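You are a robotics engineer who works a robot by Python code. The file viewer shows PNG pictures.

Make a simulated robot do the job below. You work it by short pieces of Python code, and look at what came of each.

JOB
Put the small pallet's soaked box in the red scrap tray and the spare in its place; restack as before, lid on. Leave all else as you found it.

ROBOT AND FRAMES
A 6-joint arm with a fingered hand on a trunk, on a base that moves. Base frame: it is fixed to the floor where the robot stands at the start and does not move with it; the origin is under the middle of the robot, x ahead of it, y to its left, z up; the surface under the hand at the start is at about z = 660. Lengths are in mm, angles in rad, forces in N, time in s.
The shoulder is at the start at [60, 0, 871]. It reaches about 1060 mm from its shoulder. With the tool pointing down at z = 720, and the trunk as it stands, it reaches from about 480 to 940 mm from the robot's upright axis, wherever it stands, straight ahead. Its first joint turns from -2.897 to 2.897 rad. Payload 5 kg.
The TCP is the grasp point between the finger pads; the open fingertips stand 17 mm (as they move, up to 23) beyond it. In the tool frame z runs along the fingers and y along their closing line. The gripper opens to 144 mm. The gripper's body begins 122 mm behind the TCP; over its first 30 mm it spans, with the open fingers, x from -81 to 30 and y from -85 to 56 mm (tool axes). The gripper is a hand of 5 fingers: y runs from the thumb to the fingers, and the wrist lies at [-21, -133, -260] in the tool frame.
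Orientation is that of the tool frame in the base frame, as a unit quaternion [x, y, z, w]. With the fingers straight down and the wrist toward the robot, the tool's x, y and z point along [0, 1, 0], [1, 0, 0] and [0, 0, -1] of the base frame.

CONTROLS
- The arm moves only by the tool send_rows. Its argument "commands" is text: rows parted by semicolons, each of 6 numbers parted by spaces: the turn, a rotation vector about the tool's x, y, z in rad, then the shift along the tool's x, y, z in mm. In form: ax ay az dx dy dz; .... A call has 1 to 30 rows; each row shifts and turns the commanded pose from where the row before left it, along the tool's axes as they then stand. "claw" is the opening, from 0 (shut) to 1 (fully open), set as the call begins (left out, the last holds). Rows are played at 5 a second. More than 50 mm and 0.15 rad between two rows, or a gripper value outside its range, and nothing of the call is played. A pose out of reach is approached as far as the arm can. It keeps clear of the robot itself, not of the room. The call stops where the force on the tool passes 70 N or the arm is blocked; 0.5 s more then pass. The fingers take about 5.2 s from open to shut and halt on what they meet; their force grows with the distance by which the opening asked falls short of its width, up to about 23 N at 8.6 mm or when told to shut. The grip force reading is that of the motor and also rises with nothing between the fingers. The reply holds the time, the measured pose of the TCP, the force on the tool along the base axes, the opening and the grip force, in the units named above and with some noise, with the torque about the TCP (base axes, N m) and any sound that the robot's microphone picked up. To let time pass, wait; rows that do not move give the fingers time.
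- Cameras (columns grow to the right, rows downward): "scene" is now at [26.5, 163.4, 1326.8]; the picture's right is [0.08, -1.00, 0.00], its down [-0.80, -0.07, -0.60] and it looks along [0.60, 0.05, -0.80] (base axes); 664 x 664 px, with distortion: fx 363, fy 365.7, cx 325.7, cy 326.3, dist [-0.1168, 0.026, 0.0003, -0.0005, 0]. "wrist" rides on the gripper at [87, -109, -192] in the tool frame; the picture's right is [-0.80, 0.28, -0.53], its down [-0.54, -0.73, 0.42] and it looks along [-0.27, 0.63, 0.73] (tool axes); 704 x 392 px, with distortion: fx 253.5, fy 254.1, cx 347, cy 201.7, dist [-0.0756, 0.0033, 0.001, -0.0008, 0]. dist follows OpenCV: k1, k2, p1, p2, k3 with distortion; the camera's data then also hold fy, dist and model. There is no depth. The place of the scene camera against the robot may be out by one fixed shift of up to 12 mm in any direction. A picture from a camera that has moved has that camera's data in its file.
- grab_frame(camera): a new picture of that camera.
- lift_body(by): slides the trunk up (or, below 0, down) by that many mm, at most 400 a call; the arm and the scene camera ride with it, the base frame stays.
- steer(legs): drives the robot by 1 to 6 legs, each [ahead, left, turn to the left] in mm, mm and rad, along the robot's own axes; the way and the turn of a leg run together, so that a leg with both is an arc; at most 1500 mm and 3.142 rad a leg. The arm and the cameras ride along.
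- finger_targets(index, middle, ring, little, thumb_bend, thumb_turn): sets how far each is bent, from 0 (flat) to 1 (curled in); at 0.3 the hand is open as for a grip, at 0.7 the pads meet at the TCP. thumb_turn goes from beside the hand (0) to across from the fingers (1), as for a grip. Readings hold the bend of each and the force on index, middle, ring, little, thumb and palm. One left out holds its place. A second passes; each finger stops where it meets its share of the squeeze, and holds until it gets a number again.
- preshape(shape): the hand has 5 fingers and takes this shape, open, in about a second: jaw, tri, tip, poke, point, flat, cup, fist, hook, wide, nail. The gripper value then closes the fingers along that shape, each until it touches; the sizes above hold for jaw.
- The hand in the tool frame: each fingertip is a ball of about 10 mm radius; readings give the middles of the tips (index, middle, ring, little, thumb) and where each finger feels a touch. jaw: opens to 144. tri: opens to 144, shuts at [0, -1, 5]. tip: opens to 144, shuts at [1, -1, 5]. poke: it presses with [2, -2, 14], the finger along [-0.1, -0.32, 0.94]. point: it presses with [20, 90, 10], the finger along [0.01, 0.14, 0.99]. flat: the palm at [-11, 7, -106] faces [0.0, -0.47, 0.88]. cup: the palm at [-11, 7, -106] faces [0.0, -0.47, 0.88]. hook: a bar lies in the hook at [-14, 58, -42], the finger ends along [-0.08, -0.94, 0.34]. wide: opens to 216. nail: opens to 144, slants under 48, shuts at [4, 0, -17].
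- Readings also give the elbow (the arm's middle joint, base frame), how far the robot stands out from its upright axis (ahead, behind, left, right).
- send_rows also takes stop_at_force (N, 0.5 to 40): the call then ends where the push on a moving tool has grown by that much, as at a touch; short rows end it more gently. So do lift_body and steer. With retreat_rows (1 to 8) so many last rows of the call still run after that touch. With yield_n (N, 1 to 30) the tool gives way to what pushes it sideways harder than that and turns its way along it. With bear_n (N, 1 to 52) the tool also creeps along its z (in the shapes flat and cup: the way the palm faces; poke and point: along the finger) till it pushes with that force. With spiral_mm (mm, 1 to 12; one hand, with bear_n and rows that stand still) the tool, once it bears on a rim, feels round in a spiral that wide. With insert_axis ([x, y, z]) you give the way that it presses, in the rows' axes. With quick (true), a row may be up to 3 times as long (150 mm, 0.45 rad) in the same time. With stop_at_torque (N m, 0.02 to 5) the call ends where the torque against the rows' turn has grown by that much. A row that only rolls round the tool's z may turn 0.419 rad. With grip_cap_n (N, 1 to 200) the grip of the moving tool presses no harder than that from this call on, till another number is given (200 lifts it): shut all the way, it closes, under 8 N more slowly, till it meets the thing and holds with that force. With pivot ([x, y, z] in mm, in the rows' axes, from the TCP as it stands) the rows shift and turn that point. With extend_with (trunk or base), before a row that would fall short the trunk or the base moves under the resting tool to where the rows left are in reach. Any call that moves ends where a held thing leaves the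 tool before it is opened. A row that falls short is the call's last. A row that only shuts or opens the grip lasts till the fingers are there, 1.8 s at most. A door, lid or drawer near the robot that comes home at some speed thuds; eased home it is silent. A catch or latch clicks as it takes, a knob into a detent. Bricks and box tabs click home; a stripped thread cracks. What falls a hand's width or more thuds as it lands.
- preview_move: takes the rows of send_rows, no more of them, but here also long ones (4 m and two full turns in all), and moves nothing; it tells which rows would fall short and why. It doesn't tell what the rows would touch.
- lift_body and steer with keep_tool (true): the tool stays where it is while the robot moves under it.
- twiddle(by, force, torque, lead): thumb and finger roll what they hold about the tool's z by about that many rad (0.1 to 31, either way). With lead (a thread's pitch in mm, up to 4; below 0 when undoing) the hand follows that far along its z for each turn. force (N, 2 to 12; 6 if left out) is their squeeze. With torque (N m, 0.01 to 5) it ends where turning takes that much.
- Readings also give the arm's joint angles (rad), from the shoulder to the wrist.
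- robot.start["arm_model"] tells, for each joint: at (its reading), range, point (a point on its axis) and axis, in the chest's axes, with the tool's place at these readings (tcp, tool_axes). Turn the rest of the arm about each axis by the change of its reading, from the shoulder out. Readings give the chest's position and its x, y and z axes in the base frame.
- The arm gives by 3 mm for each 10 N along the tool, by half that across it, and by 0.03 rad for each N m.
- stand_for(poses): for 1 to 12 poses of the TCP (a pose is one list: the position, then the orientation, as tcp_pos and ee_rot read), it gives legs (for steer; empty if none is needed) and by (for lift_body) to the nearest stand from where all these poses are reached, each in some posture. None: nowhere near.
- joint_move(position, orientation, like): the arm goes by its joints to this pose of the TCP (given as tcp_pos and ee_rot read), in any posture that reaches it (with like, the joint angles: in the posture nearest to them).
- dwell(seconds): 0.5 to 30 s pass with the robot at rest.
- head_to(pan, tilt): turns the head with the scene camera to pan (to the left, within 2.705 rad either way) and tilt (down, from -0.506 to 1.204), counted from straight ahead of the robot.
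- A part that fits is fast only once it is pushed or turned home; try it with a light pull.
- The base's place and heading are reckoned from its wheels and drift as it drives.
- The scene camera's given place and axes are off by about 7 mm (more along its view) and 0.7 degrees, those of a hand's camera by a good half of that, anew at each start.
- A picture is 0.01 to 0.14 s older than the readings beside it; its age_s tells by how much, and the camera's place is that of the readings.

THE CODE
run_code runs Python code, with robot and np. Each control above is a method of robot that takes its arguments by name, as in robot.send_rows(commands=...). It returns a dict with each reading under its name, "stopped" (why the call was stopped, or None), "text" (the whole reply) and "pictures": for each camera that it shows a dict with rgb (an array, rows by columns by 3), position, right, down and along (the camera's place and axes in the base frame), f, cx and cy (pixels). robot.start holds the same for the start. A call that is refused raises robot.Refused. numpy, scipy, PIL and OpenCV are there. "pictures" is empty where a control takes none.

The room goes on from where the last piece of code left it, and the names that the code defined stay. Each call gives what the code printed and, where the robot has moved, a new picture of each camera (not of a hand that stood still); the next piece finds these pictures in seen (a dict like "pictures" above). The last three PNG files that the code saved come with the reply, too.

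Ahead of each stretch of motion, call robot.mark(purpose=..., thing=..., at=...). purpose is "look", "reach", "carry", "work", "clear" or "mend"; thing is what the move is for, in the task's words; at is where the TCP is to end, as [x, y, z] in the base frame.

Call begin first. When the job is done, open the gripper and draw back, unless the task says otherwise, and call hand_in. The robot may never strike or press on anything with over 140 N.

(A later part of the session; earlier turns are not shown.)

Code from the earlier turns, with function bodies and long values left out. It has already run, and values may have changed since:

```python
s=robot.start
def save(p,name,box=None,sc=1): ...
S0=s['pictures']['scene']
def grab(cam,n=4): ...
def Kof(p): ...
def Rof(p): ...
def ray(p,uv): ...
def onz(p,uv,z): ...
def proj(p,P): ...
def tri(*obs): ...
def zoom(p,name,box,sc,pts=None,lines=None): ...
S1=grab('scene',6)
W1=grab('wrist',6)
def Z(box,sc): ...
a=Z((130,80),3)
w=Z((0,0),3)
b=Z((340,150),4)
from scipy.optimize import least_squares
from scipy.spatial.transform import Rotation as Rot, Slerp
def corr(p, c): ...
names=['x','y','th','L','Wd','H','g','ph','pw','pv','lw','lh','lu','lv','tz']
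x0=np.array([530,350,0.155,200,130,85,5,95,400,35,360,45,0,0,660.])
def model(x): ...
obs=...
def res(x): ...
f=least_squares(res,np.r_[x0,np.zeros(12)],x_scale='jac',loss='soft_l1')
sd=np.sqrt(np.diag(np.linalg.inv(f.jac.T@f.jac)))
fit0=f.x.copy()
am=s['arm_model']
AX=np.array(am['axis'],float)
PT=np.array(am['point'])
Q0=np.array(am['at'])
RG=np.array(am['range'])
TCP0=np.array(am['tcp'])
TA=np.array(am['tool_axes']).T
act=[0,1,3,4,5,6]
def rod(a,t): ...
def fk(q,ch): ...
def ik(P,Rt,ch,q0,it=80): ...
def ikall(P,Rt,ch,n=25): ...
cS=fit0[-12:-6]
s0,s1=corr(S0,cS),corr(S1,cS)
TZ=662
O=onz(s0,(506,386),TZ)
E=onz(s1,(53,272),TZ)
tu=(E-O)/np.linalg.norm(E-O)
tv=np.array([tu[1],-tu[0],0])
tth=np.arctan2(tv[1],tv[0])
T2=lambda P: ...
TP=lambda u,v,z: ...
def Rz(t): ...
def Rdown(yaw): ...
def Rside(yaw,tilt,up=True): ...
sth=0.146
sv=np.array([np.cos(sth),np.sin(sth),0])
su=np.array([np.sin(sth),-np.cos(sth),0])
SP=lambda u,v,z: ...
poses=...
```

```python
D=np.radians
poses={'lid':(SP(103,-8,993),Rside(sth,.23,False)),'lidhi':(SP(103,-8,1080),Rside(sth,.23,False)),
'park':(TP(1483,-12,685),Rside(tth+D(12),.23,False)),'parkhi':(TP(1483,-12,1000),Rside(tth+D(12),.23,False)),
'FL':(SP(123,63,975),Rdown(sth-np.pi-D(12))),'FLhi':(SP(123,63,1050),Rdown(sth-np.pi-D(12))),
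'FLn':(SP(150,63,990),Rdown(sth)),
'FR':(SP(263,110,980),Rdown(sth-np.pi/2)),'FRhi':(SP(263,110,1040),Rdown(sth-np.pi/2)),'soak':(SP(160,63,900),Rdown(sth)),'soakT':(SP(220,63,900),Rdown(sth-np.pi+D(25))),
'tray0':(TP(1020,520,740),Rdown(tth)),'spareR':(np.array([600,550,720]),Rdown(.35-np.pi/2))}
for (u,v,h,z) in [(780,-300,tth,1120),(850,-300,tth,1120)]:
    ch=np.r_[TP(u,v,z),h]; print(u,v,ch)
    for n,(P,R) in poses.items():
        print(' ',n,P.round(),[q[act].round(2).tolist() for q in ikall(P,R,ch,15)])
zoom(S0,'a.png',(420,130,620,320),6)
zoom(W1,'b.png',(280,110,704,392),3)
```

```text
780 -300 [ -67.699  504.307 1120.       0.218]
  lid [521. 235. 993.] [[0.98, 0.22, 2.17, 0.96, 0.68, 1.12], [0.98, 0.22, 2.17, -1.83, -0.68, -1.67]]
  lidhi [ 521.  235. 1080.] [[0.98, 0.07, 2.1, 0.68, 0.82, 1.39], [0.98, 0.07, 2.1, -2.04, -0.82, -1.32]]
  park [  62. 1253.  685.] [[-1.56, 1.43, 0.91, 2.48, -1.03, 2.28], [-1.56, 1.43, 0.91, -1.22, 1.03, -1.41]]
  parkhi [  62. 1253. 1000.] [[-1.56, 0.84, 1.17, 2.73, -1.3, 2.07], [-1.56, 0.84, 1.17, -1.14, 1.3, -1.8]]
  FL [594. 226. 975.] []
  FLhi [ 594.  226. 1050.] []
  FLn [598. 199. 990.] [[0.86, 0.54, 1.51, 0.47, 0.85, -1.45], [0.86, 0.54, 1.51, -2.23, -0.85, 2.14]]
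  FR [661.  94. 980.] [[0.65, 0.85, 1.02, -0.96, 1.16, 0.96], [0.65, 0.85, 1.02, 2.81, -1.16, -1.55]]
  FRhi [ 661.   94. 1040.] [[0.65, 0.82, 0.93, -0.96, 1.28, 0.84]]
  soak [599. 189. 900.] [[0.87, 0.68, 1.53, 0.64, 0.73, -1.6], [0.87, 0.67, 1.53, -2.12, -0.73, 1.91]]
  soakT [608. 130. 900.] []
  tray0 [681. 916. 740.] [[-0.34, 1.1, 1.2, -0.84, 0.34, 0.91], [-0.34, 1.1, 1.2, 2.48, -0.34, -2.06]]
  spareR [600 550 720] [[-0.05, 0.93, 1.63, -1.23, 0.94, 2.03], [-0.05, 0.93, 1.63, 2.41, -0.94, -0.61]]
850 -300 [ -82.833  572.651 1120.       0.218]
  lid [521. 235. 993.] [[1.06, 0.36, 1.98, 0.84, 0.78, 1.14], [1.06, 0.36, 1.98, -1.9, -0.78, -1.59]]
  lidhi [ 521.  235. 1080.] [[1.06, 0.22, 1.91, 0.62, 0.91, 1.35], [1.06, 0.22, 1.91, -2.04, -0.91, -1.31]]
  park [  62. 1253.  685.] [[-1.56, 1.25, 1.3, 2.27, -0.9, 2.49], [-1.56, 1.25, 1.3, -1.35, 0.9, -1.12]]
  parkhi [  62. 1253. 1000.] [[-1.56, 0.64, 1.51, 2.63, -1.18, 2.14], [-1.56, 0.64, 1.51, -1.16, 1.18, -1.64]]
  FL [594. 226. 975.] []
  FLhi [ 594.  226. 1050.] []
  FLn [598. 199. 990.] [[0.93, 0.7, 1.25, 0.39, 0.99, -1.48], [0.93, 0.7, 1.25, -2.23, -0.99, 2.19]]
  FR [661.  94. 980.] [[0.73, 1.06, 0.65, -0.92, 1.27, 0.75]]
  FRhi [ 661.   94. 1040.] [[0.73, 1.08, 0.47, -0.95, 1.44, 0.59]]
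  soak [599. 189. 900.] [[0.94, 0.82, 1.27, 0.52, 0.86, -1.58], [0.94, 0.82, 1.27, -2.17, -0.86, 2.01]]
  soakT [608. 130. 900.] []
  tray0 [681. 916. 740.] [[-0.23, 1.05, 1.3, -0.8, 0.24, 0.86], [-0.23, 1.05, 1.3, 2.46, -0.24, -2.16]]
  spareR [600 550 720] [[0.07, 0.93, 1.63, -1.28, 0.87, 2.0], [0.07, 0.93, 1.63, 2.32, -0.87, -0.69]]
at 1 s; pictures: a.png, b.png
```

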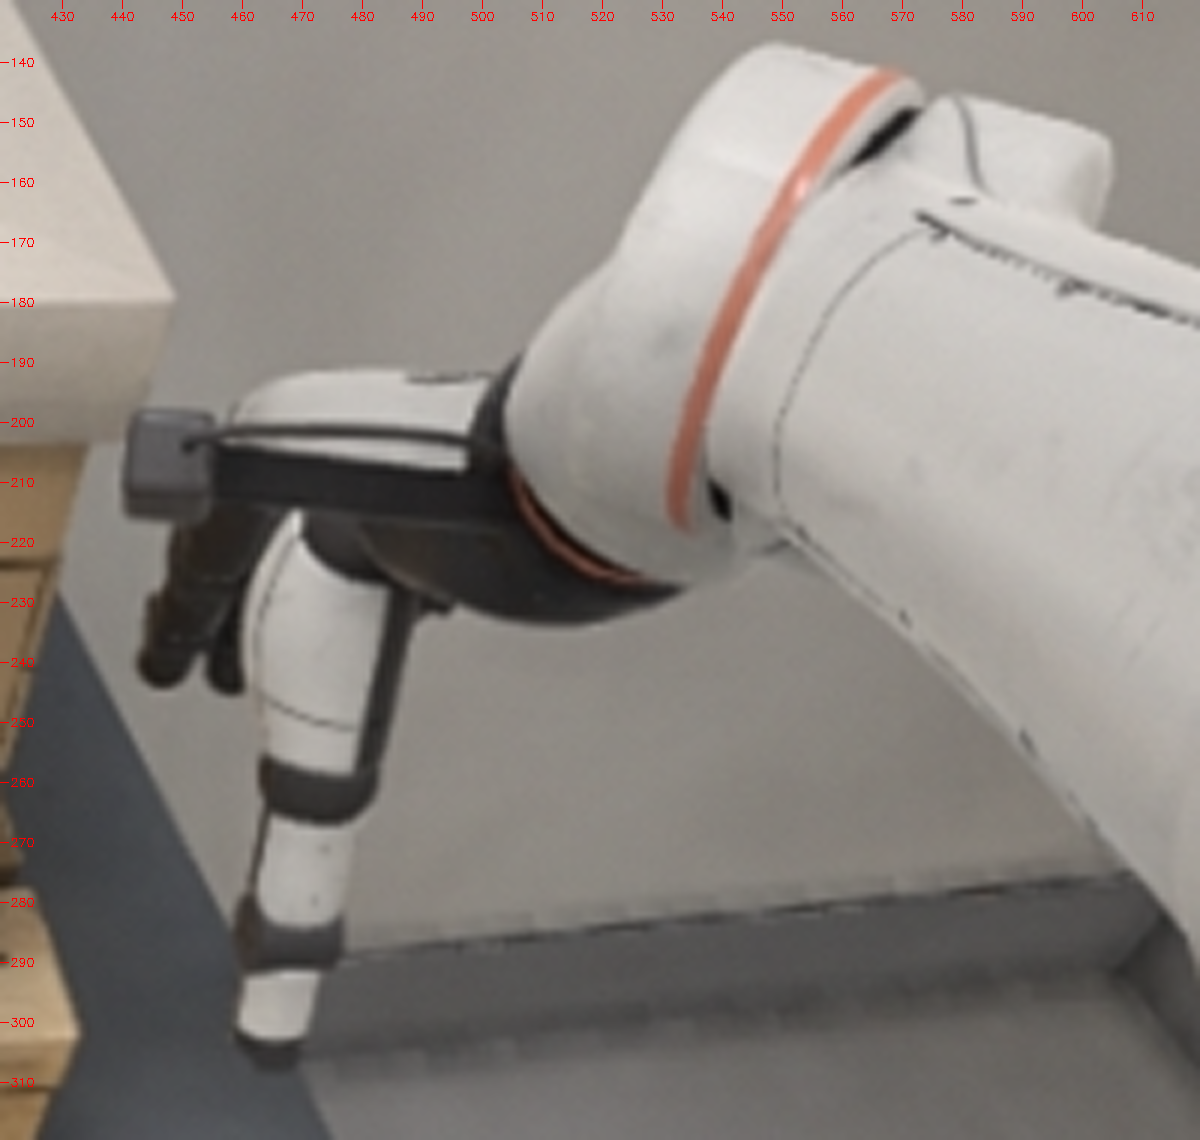

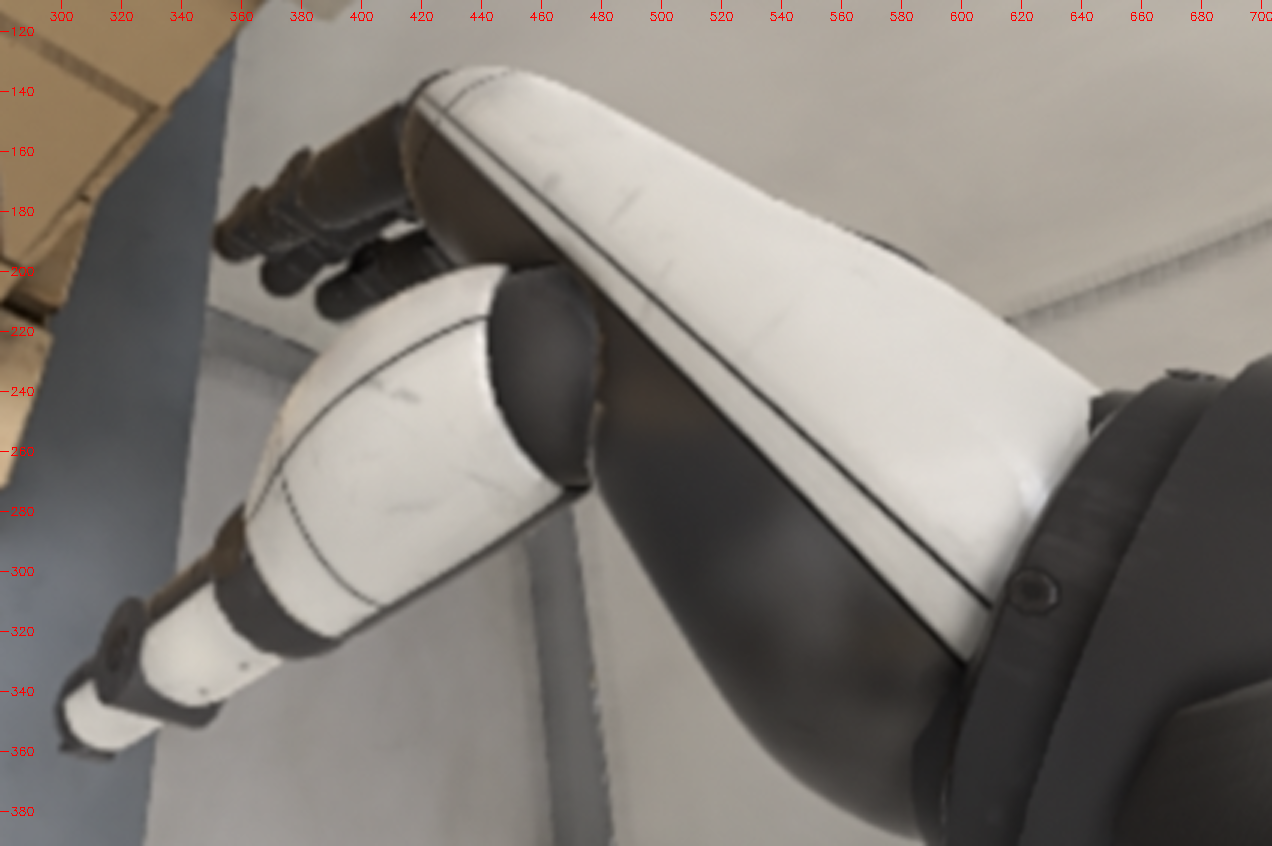

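```python
print('trunk corner',tri((s0,(316,478)),(s1,(414,544))))
for z in (500,600,650): print(z,onz(s0,(316,478),z),onz(s0,(488,488),z))
poses={'lid':(SP(113,-8,993),Rside(sth,.23,False)),'lidpre':(SP(113,-70,993),Rside(sth,.23,False)),'lidhi':(SP(113,-8,1080),Rside(sth,.23,False)),
'FLn':(SP(150,63,990),Rdown(sth)),'FLpark':(TP(420,75,725),Rdown(sth)),'FLparkhi':(TP(420,75,1000),Rdown(sth)),'FRpark':(TP(650,125,725),Rdown(sth-np.pi/2)),
'FR':(SP(263,97,990),Rdown(sth-np.pi/2)),'FRhi':(SP(263,97,1050),Rdown(sth-np.pi/2)),'soak':(SP(160,63,900),Rdown(sth)),
'tray0':(TP(1030,535,730),Rdown(tth+.1)),'trayhi':(TP(1030,535,850),Rdown(tth+.1)),'spareR':(np.array([600,550,720]),Rdown(.35-np.pi/2))}
for (u,v,h,z) in [(660,-320,0,1100)]:
    ch=np.r_[TP(u,v,z),h]; print(u,v,ch)
    for n,(P,R) in poses.items():
        qs=ikall(P,R,ch,15)
        print(' ',n,P.round(),[q[act].round(2).tolist() for q in qs if q[5]>0])
        if n in('tray0','spareR','FRpark'):
            for q in qs:
                if q[5]>0: print('     ',[np.r_[T2(p),round(p[2])].tolist() for p in fk(q,ch)[2][2:]])
```

```text
trunk corner (array([176.4, 185.8, 713.3]), [1.2, 1.2])
500 [229.701 193.347 500.   ] [ 226.951 -186.517  500.   ]
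600 [205.28  189.938 600.   ] [ 202.866 -143.585  600.   ]
650 [193.07  188.233 650.   ] [ 190.823 -122.118  650.   ]
660 -320 [ -61.282  382.821 1100.       0.   ]
  lid [522. 225. 993.] [[0.51, -0.01, 2.4, 1.06, 0.5, 1.32]]
  lidpre [461. 216. 993.] [[0.64, -0.14, 2.53, 1.02, 0.6, 1.21]]
  lidhi [ 522.  225. 1080.] [[0.51, -0.17, 2.31, 0.63, 0.67, 1.72]]
  FLn [598. 199. 990.] [[0.44, 0.32, 1.78, 0.48, 0.68, -1.24]]
  FLpark [376. 234. 725.] []
  FLparkhi [ 376.  234. 1000.] [[0.65, -0.26, 2.41, 0.58, 0.77, -1.54]]
  FRpark [375. 469. 725.] [[-0.57, 0.62, 2.21, -1.11, 0.95, 2.5]]
      [[729.0, -38.0, 1364.0], [755.0, 34.0, 1251.0], [785.0, 113.0, 985.0], [743.0, 110.0, 929.0]]
  FR [648.  92. 990.] [[0.26, 0.61, 1.34, -1.04, 1.2, 1.16]]
  FRhi [ 648.   92. 1050.] [[0.26, 0.57, 1.26, -1.03, 1.32, 1.03]]
  soak [599. 189. 900.] [[0.46, 0.46, 1.83, 0.75, 0.53, -1.48]]
  tray0 [694. 929. 730.] [[-0.7, 1.45, 0.49, -0.58, 0.72, 0.45]]
      [[812.0, 53.0, 1104.0], [875.0, 174.0, 1092.0], [996.0, 404.0, 990.0], [1000.0, 446.0, 934.0]]
  trayhi [694. 929. 850.] [[-0.7, 1.23, 0.61, -0.57, 0.84, 0.36]]
  spareR [600 550 720] [[-0.49, 0.97, 1.48, -1.11, 1.15, 1.95]]
      [[731.0, 40.0, 1269.0], [761.0, 150.0, 1194.0], [810.0, 323.0, 980.0], [768.0, 329.0, 924.0]]
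at 1 s; pictures: none, as the robot has not moved
```

```python
A=TP(700,-330,0); print(A)
robot.mark(purpose="reach",thing="lid",at=[float(535+A[0]),float(-53+A[1]),1088])
robot.head_to(pan=-0.1,tilt=0.85)
S2=grab('scene')
r=robot.lift_body(by=240); print(r['tcp_pos'],r['stopped'],r['stands out'])
S3=grab('scene');W3=grab('wrist')
assert r['tcp_pos'][2]>1075 and not r['stopped']
r=robot.steer(legs=[[float(A[0]),float(A[1]),0]]); print(r['text'])
S4=grab('scene');W4=grab('wrist')
save(S3,'a.png',None,2);save(S4,'b.png',None,2);save(W3,'c.png',None,2)
```

```text
[-79.694 419.713   0.   ]
[536.3, -52.4, 1086.9] None [644.0, 319.0, 319.0, 319.0]
time_s: 9.2
tcp_pos: [459.9, 376.7, 1087.7]
ee_rot: [0.708, 0.706, -0.001, 0.001]
force: [0.4, -0.7, 0.4]
moment: [0.03, 0.01, -0.02]
finger_gap: 143.6
grip_force: 0.0
shape: jaw
bend: [0.3, 0.3, 0.3, 0.3, 0.3, 0.97]
finger forces: [0.1, 0.0, 0.0, 0.0, 0.1, 0.0]
fingertips: [[8.7, 81.0, 5.7], [-15.4, 82.2, 6.4], [-38.8, 83.1, -0.3], [-60.6, 79.8, -25.7], [-0.1, -83.7, 3.2]]
joint angles: [0.216, -0.239, 0.0, 2.187, 0.068, 0.663, -0.546]
elbow: [-61.2, 441.5, 1465.4]
trunk travel left (down, up): [-520.0, 70.0]
robot x, y, heading: [-73.2, 433.6, 0.004]
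stands out: [643.0, 319.0, 319.0, 319.0]
chest position: [-74.1, 429.4, 1110.7]
chest axes: [[1.0, -0.0008, -0.0005], [0.0008, 1.0, 0.0001], [0.0005, -0.0001, 1.0]]
head pan, tilt: [-0.098, 0.85]
at 9 s; pictures: scene, wrist, a.png, b.png, c.png
```

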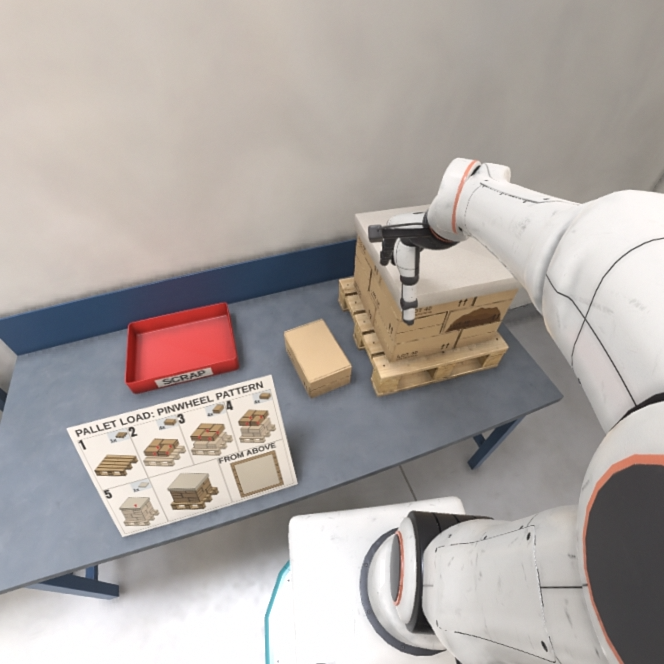

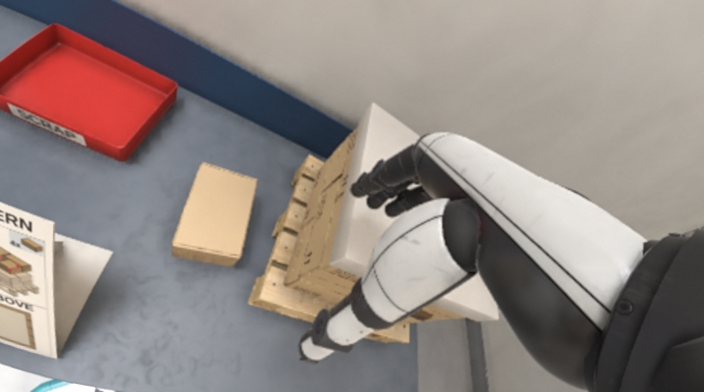

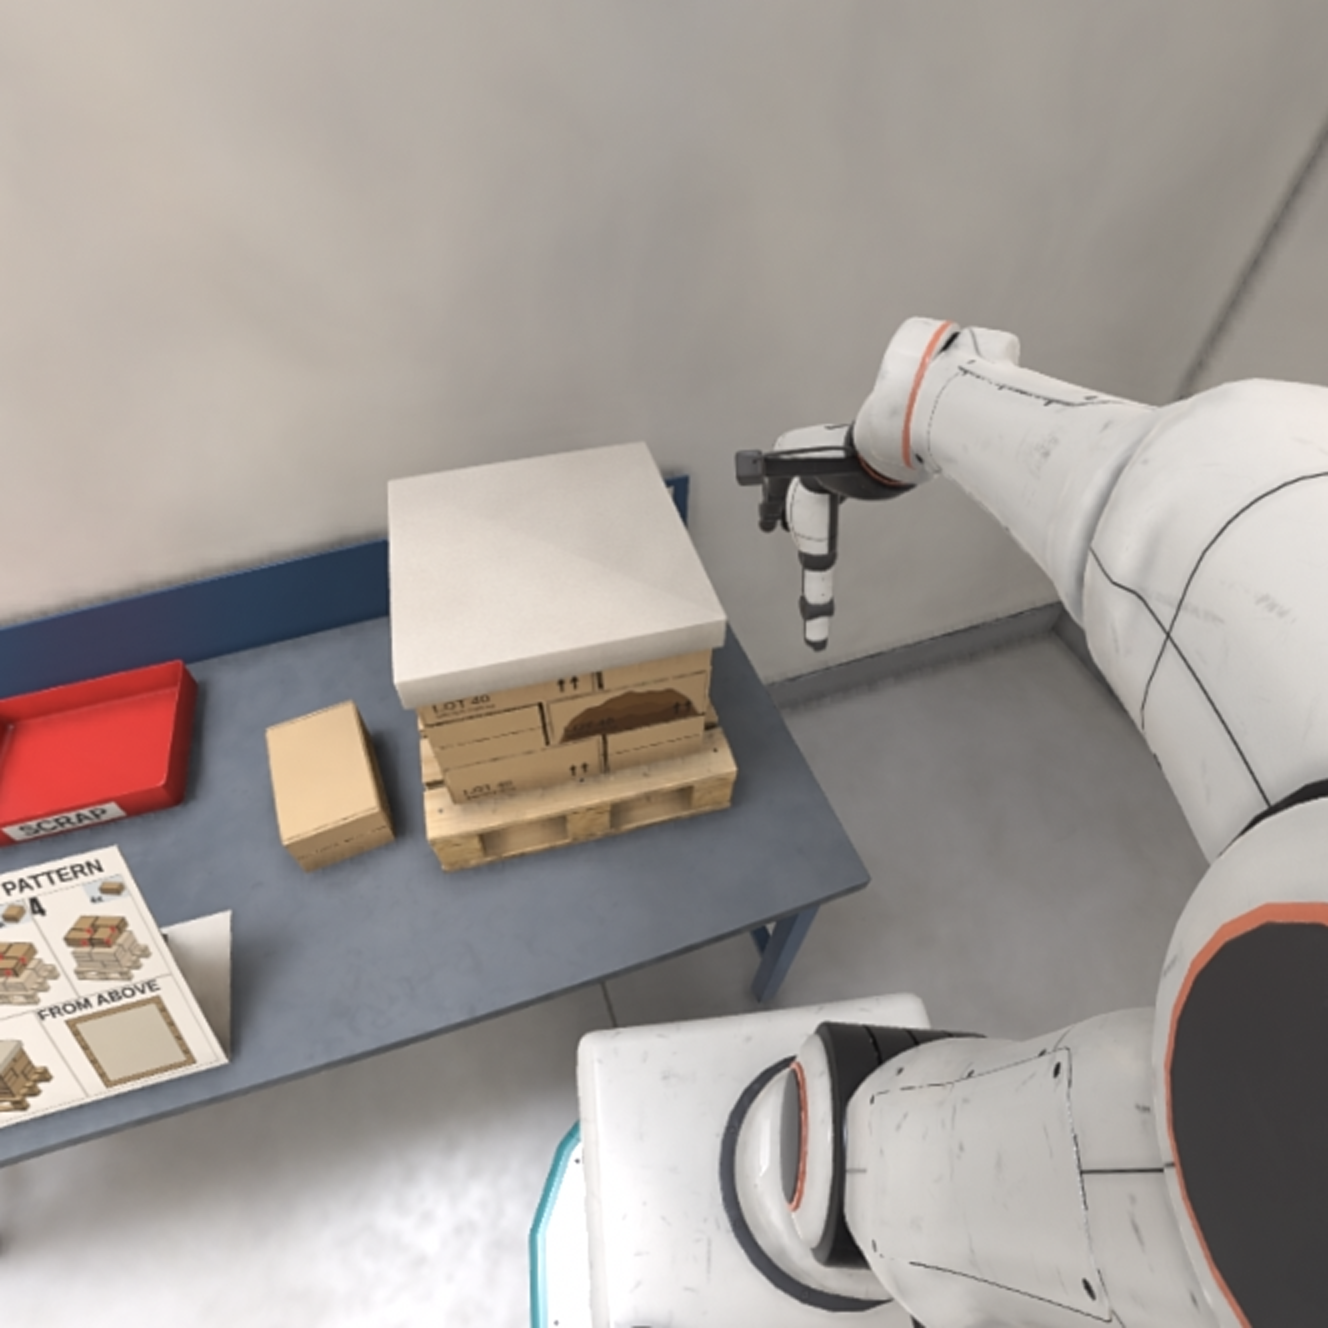

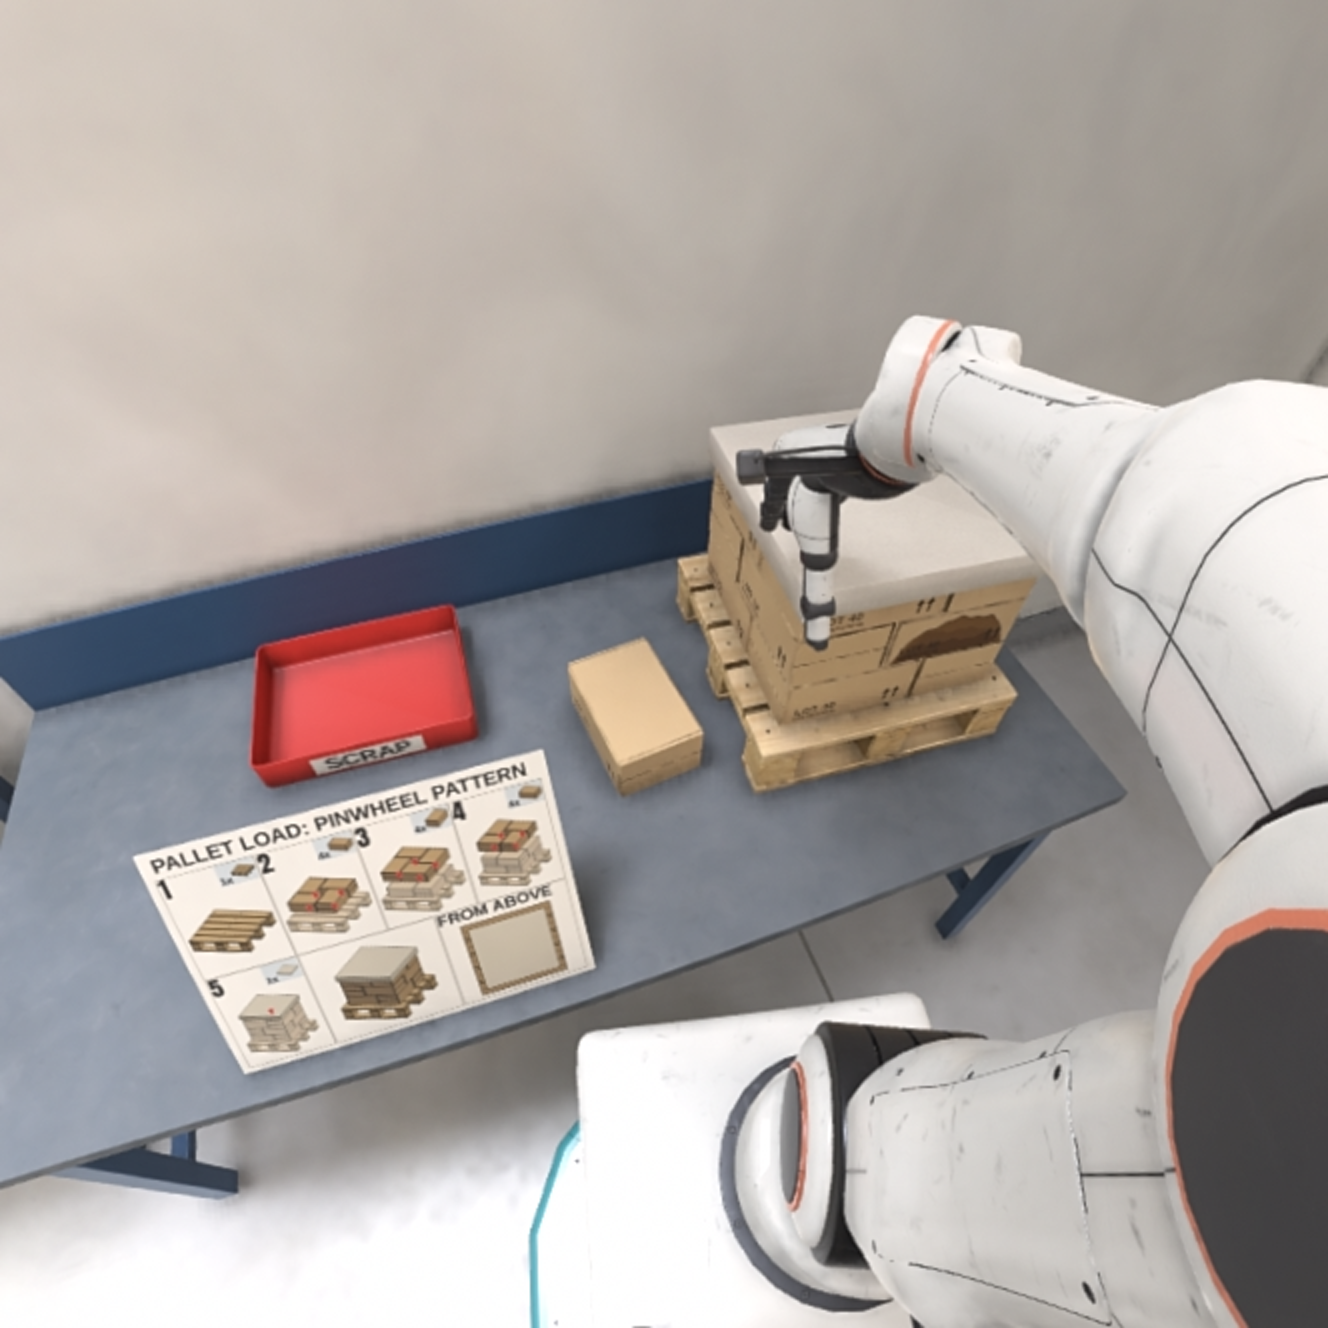

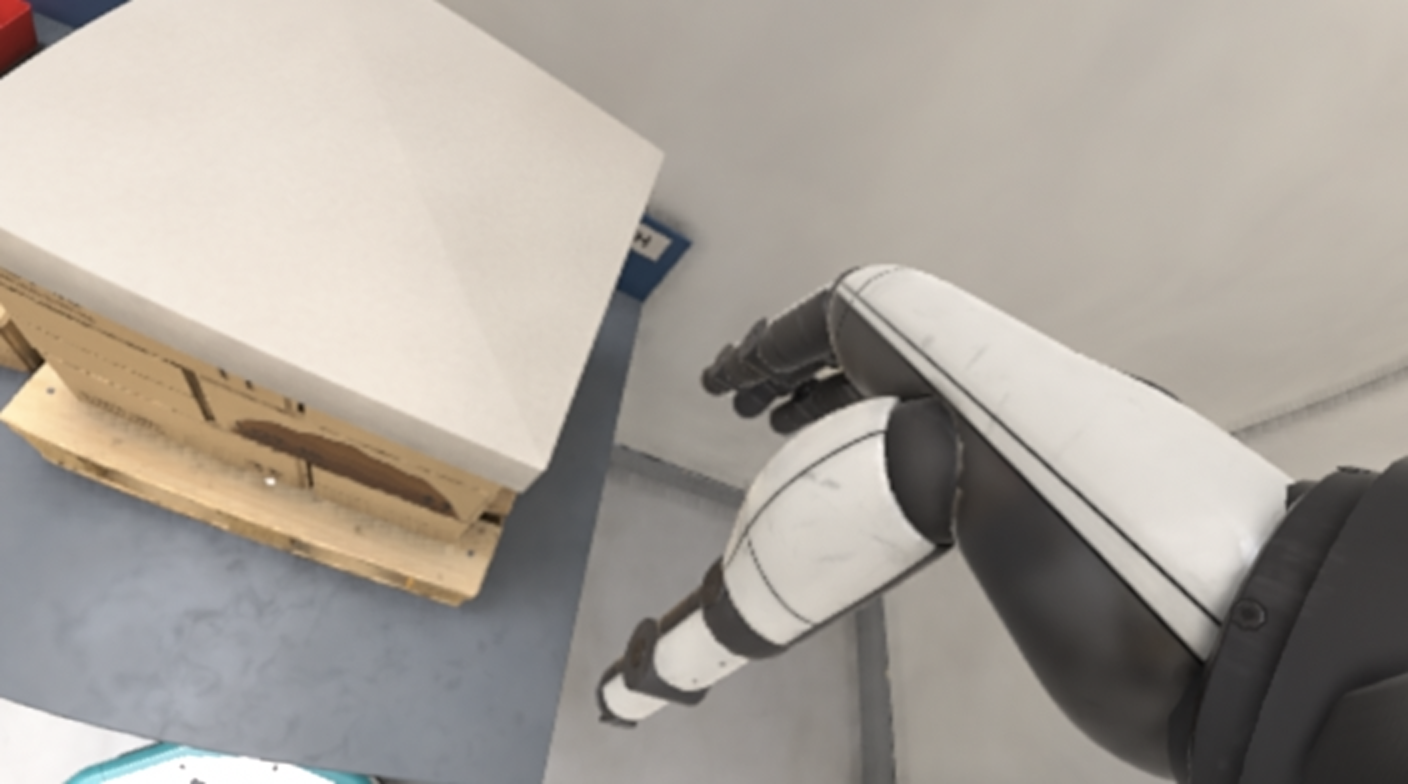

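```python
def pose(r): return np.array(r['tcp_pos'],float),Rot.from_quat(r['ee_rot']).as_matrix()
rA=r
z2=Z((0,0),2);z1=Z((0,0),1)
OBS=[dict(k=k,p=p,st=0,o={n:f_(*uv) for n,uv in o.items()}) for k,p,f_,o in obs]
def add(k,p,st,f_,**o):
    for e in OBS:
        if e['p'] is p: e['o'].update({n:f_(*uv) for n,uv in o.items()}); return
    OBS.append(dict(k=k,p=p,st=st,o={n:f_(*uv) for n,uv in o.items()}))
add('s',S0,0,a,nR=(870,629),nM=(615,641),nL=(352,657),bFL=(69,678),bFR=(247,645),bBR=(231,474),bBL=(78,502),bFLb=(108,748),bFRb=(270,719))
add('s',S0,0,z1,tFR=(506,386),cR=(102,424.5),cRt=(47,274),cRf=(120,344))
add('s',S1,0,b,nL=(397,765),nM=(744,931),nR=(1124,1115),bFL=(59,612),bFR=(275,678),bBR=(353,471),bBL=(163,420),bFLb=(53,710),bFRb=(251,774))
add('s',S1,0,Z((125,175),6),cL=(70,778),cR=(847,1199),cLt=(132,69),cRt=(1034,374),cRf=(1121,860))
add('s',S1,0,z2,tFL=(106,543),tBL=(415,345))
add('w',W1,0,w,nR=(826,715),nM=(336,506))
add('s',S3,0,z2,lBL=(388,482),lBR=(643,442),lFR=(725,617),lFL=(396,683),lFLb=(403,708),lFRb=(723,645),pFL=(427,840),pFLb=(445,870),pFR=(737,768),pFRb=(730,805),s0L=(452,802),s0R=(702,748),bFL=(283,845),bFR=(381,808),bBR=(353,701),bBL=(266,728),bFLb=(304,870),bFRb=(395,840),tFR=(868,877),cR=(230,1062),cRt=(118,846),cRf=(231,911),nL=(440,810))
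add('s',S4,1,z2,lBL=(711,428),pFL=(762,758),pFLb=(755,791),pFR=(1017,693),pFRb=(995,733),s0L=(779,724),s0R=(987,680),bFL=(618,765),bFR=(703,733),bBR=(645,638),bBL=(568,663),bFLb=(623,796),bFRb=(699,765),tFR=(1126,792),tBL=(35,712),cR=(595,967),cL=(246,1073),cLt=(134,857),cRt=(541,750))
add('w',W3,0,z2,lBR=(664,154),lFR=(545,470),lFRb=(521,493),pFR=(476,597),nR=(470,552),nM=(270,481),nL=(51,391),s0R=(461,537))
add('w',W4,1,z1,lBL=(373,102),lFL=(331,264),lFR=(498,320),bBL=(202,163),bBR=(257,179),bFR=(239,259),bFL=(172,248),pFL=(249,302),cR=(57,358),cRt=(54,222),cRf=(112,252))
ft=np.array(s['fingertips']);P0,R0=pose(s); wz=Z((280,110),3); sz=Z((420,130),6)
HOBS=[('w',W1,P0+R0@ft[i],wz(*uv)) for i,uv in [(0,(236,241)),(1,(281,276)),(2,(335,301)),(4,(90,718))]]+[('s',S0,P0+R0@ft[i],sz(*uv)) for i,uv in [(0,(163,660)),(4,(270,1038))]]
PAR={n:[v,None] for n,v in zip(names,fit0)}
PAR['tz']=[660,4];PAR['g']=[5,1]
PAR.update(bx=[600,None],by=[550,None],bth=[.35,None])
for i in range(3): PAR[f'sr{i}']=[0,.01];PAR[f'ss{i}']=[0,5];PAR[f'sf{i}']=[0,6];PAR[f'wr{i}']=[0,.006];PAR[f'ws{i}']=[0,3]
STC={0:np.zeros(3),1:np.array([-74,430,0.])}; STH={0:0,1:0}
def newstand(k,sd=10):
    PAR[f'ox{k}']=[0,sd];PAR[f'oy{k}']=[0,sd];PAR[f'ot{k}']=[0,.002*sd]
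newstand(1)
FREE={'nR':SP(345,-10,758),'nM':SP(163,-10,758),'nL':SP(-20,-10,758),'cRt':TP(820,192,922),'cLt':TP(1244,192,922)}
ONT={'tFR':TP(0,0,0),'tFL':TP(1586,0,0),'tBL':TP(1590,700,0),'cR':TP(816,36,0),'cL':TP(1242,36,0),'cRf':TP(816,226,0)}
for n,v in FREE.items():
    for i in range(3): PAR[n+str(i)]=[v[i],None]
for n,v in ONT.items():
    for i in range(2): PAR[n+str(i)]=[v[i],None]
CUR={}
def boxpts(pre,x,y,th,dv,du,z0,z1):
    ev=np.array([np.cos(th),np.sin(th),0]);eu=np.array([np.sin(th),-np.cos(th),0]);m={}
    for n,(i,j) in dict(FL=(-1,-1),FR=(1,-1),BR=(1,1),BL=(-1,1)).items():
        c=np.array([x,y,0])+eu*i*du/2+ev*j*dv/2; m[pre+n]=c+[0,0,z1]; m[pre+n+'b']=c+[0,0,z0]
    return m
EXTRA=[]
def world(d):
    m=model([d[n] for n in names])
    m.update(boxpts('b',d['bx'],d['by'],d['bth'],d['L'],d['Wd'],d['tz'],d['tz']+d['H']))
    for n in FREE: m[n]=np.array([d[n+str(i)] for i in range(3)])
    for n in ONT: m[n]=np.array([d[n+'0'],d[n+'1'],d['tz']+(2 if n[0]=='c' else 0)])
    for fn in EXTRA: m.update(fn(d))
    return m
def cam(k,p,d=None,st=None):
    d=d or CUR; st=ST if st is None else st
    q=corr(p,np.array([d[f'{k}r{i}'] for i in range(3)]+[d[f'{k}s{i}'] for i in range(3)]))
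    if k=='s': q['position']=q['position']+Rz(STH[st])@[d[f'sf{i}'] for i in range(3)]
    return q
def w2b(P,st=None,d=None):
    d=d or CUR; st=ST if st is None else st
    if st==0: return np.array(P)
    return (np.array(P)-STC[st])@Rz(d[f'ot{st}']).T+STC[st]+[d[f'ox{st}'],d[f'oy{st}'],0]
def b2w(P,st=None,d=None):
    d=d or CUR; st=ST if st is None else st
    return (np.array(P)-STC[st]-[d[f'ox{st}'],d[f'oy{st}'],0])@Rz(d[f'ot{st}'])+STC[st]
def solve(show=(),thr=1.5):
    ks=list(PAR)
    def rs(x,v=False):
        d=dict(zip(ks,x)); m=world(d); r=[]
        for j,e in enumerate(OBS):
            ns=list(e['o']); E=proj(cam(e['k'],e['p'],d,e['st']),w2b([m[n] for n in ns],e['st'],d))-np.array([e['o'][n] for n in ns]); r.append(E.ravel()/.6)
            if v: print(j,e['k'],'rms',np.sqrt((E**2).mean()).round(2),{n:x_.round(1).tolist() for n,x_ in zip(ns,E) if np.abs(x_).max()>thr})
        for k,p,P,uv in HOBS:
            E=proj(cam(k,p,d,0),P)[0]-uv; r.append(E/1.)
            if v: print(' hand',k,E.round(1),end='')
        r.append([(d[k]-PAR[k][0])/PAR[k][1] for k in ks if PAR[k][1]])
        return np.concatenate(r)
    f=least_squares(rs,[CUR.get(k,PAR[k][0]) for k in ks],x_scale='jac',loss='soft_l1',max_nfev=40)
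    sd=dict(zip(ks,np.sqrt(np.diag(np.linalg.pinv(f.jac.T@f.jac))))); CUR.update(zip(ks,f.x)); rs(f.x,True); print()
    print('; '.join(f"{k} {CUR[k]:.4g}±{sd[k]:.2g}" for k in (show or ks)))
ST=1
solve()
```

```text
0 s rms 0.63 {'s2R': [1.5, -1.9]}
1 s rms 0.6 {'s0R': [-2.1, 1.1]}
2 w rms 0.96 {'s0R': [-2.0, 0.0], 's1R': [1.9, -0.7], 'g0': [0.7, 2.5], 'g1': [-1.1, -2.0]}
3 s rms 0.67 {'s0L': [1.6, 1.3], 'bFLb': [1.6, 1.6]}
4 s rms 0.68 {'s0R': [-2.7, -0.7]}
5 w rms 1.23 {'s0R': [-3.7, 2.8]}
6 w rms 4.06 {'lFL': [14.3, -6.4], 'bBR': [0.7, 1.5], 'bFL': [-0.1, -2.2], 'pFL': [9.9, -2.7]}
 hand w [-1.3  0.3] hand w [-0.2 -0.2] hand w [ 0.6 -0.5] hand w [0.4 0.5] hand s [0.  0.8] hand s [-0.4 -0.6]
x 503.2±1.9; y 334.6±1.3; th 0.1599±0.0044; L 190.8±0.78; Wd 123.5±0.66; H 84.11±0.39; g 7.175±1.4; ph 97.19±1.1; pw 396.9±1.3; pv 38.78±0.65; lw 338.8±0.95; lh 42.33±0.47; lu -0.292±0.38; lv -0.7931±1.1; tz 664.3±2; bx 582.2±2.8; by 525±1.5; bth 0.3366±0.0055; sr0 0.005242±0.0014; ss0 -1.781±1.1; sf0 -0.7999±1.7; wr0 0.004495±0.0028; ws0 -4.032±0.69; sr1 -0.008069±0.0032; ss1 -5.021±3; sf1 -7.408±2.9; wr1 -0.003219±0.0022; ws1 0.8377±0.97; sr2 0.0008455±0.0033; ss2 -0.5957±3.8; sf2 -14.71±5.3; wr2 0.01112±0.0033; ws2 -3.016±1.6; ox1 3.319±1.9; oy1 3.94±1.6; ot1 -0.002512±0.0016; nR0 553.9±1.7; nR1 -1.15±1; nR2 759.9±2.8; nM0 526.1±1.6; nM1 175±1.1; nM2 758.6±2.3; nL0 497.7±2.4; nL1 352.3±1.6; nL2 758.9±2.6; cRt0 388±3.2; cRt1 637.1±2.1; cRt2 922.6±2.2; cLt0 293±5.1; cLt1 1040±3.6; cLt2 925.9±2.9; tFR0 395.4±2.1; tFR1 -190.4±1.7; tFL0 34.58±6.3; tFL1 1339±5.9; tBL0 703.5±7.5; tBL1 1504±5.1; cR0 241±3; cR1 602.3±2.4; cL0 147.9±4.9; cL1 1009±3.6; cRf0 425.1±3.3; cRf1 644.2±2.1
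at 9 s; pictures: none, as the robot has not moved
```

```python
def wire(m,pre):
    c=['FL','FR','BR','BL'];L=[]
    for i in range(4):
        L+=[(m[pre+c[i]],m[pre+c[(i+1)%4]]),(m[pre+c[i]],m[pre+c[i]+'b']),(m[pre+c[i]+'b'],m[pre+c[(i+1)%4]+'b'])]
    return L
m=world(CUR)
zoom(cam('w',W4),'a.png',(160,90,520,360),4,pts=w2b(list(m.values())))
zoom(cam('s',S4),'b.png',(275,195,535,410),5,pts=w2b(list(m.values())))
```

```text
Traceback (most recent call last):
  File "code11", line 8, in <module>
    zoom(cam('w',W4),'a.png',(160,90,520,360),4,pts=w2b(list(m.values())))
    ~~~~^^^^^^^^^^^^^^^^^^^^^^^^^^^^^^^^^^^^^^^^^^^^^^^^^^^^^^^^^^^^^^^^^^
  File "code3", line 34, in zoom
    for q in proj(p,pts): cv2.circle(im,f(*q),3,(0,255,0),1)
                          ~~~~~~~~~~^^^^^^^^^^^^^^^^^^^^^^^^
cv2.error: OpenCV(4.12.0) :-1: error: (-5:Bad argument) in function 'circle'
> Overload resolution failed:
>  - Can't parse 'center'. Sequence item with index 0 has a wrong type
>  - Can't parse 'center'. Sequence item with index 0 has a wrong type
at 9 s; pictures: none, as the robot has not moved
```

```python
pp=w2b([v for n,v in m.items() if n[0] not in 'tc'])
zoom(cam('w',W4),'a.png',(160,90,520,360),4,pts=pp)
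zoom(cam('s',S4),'b.png',(275,195,535,410),5,pts=pp)
```

```text
at 9 s; pictures: a.png, b.png
```

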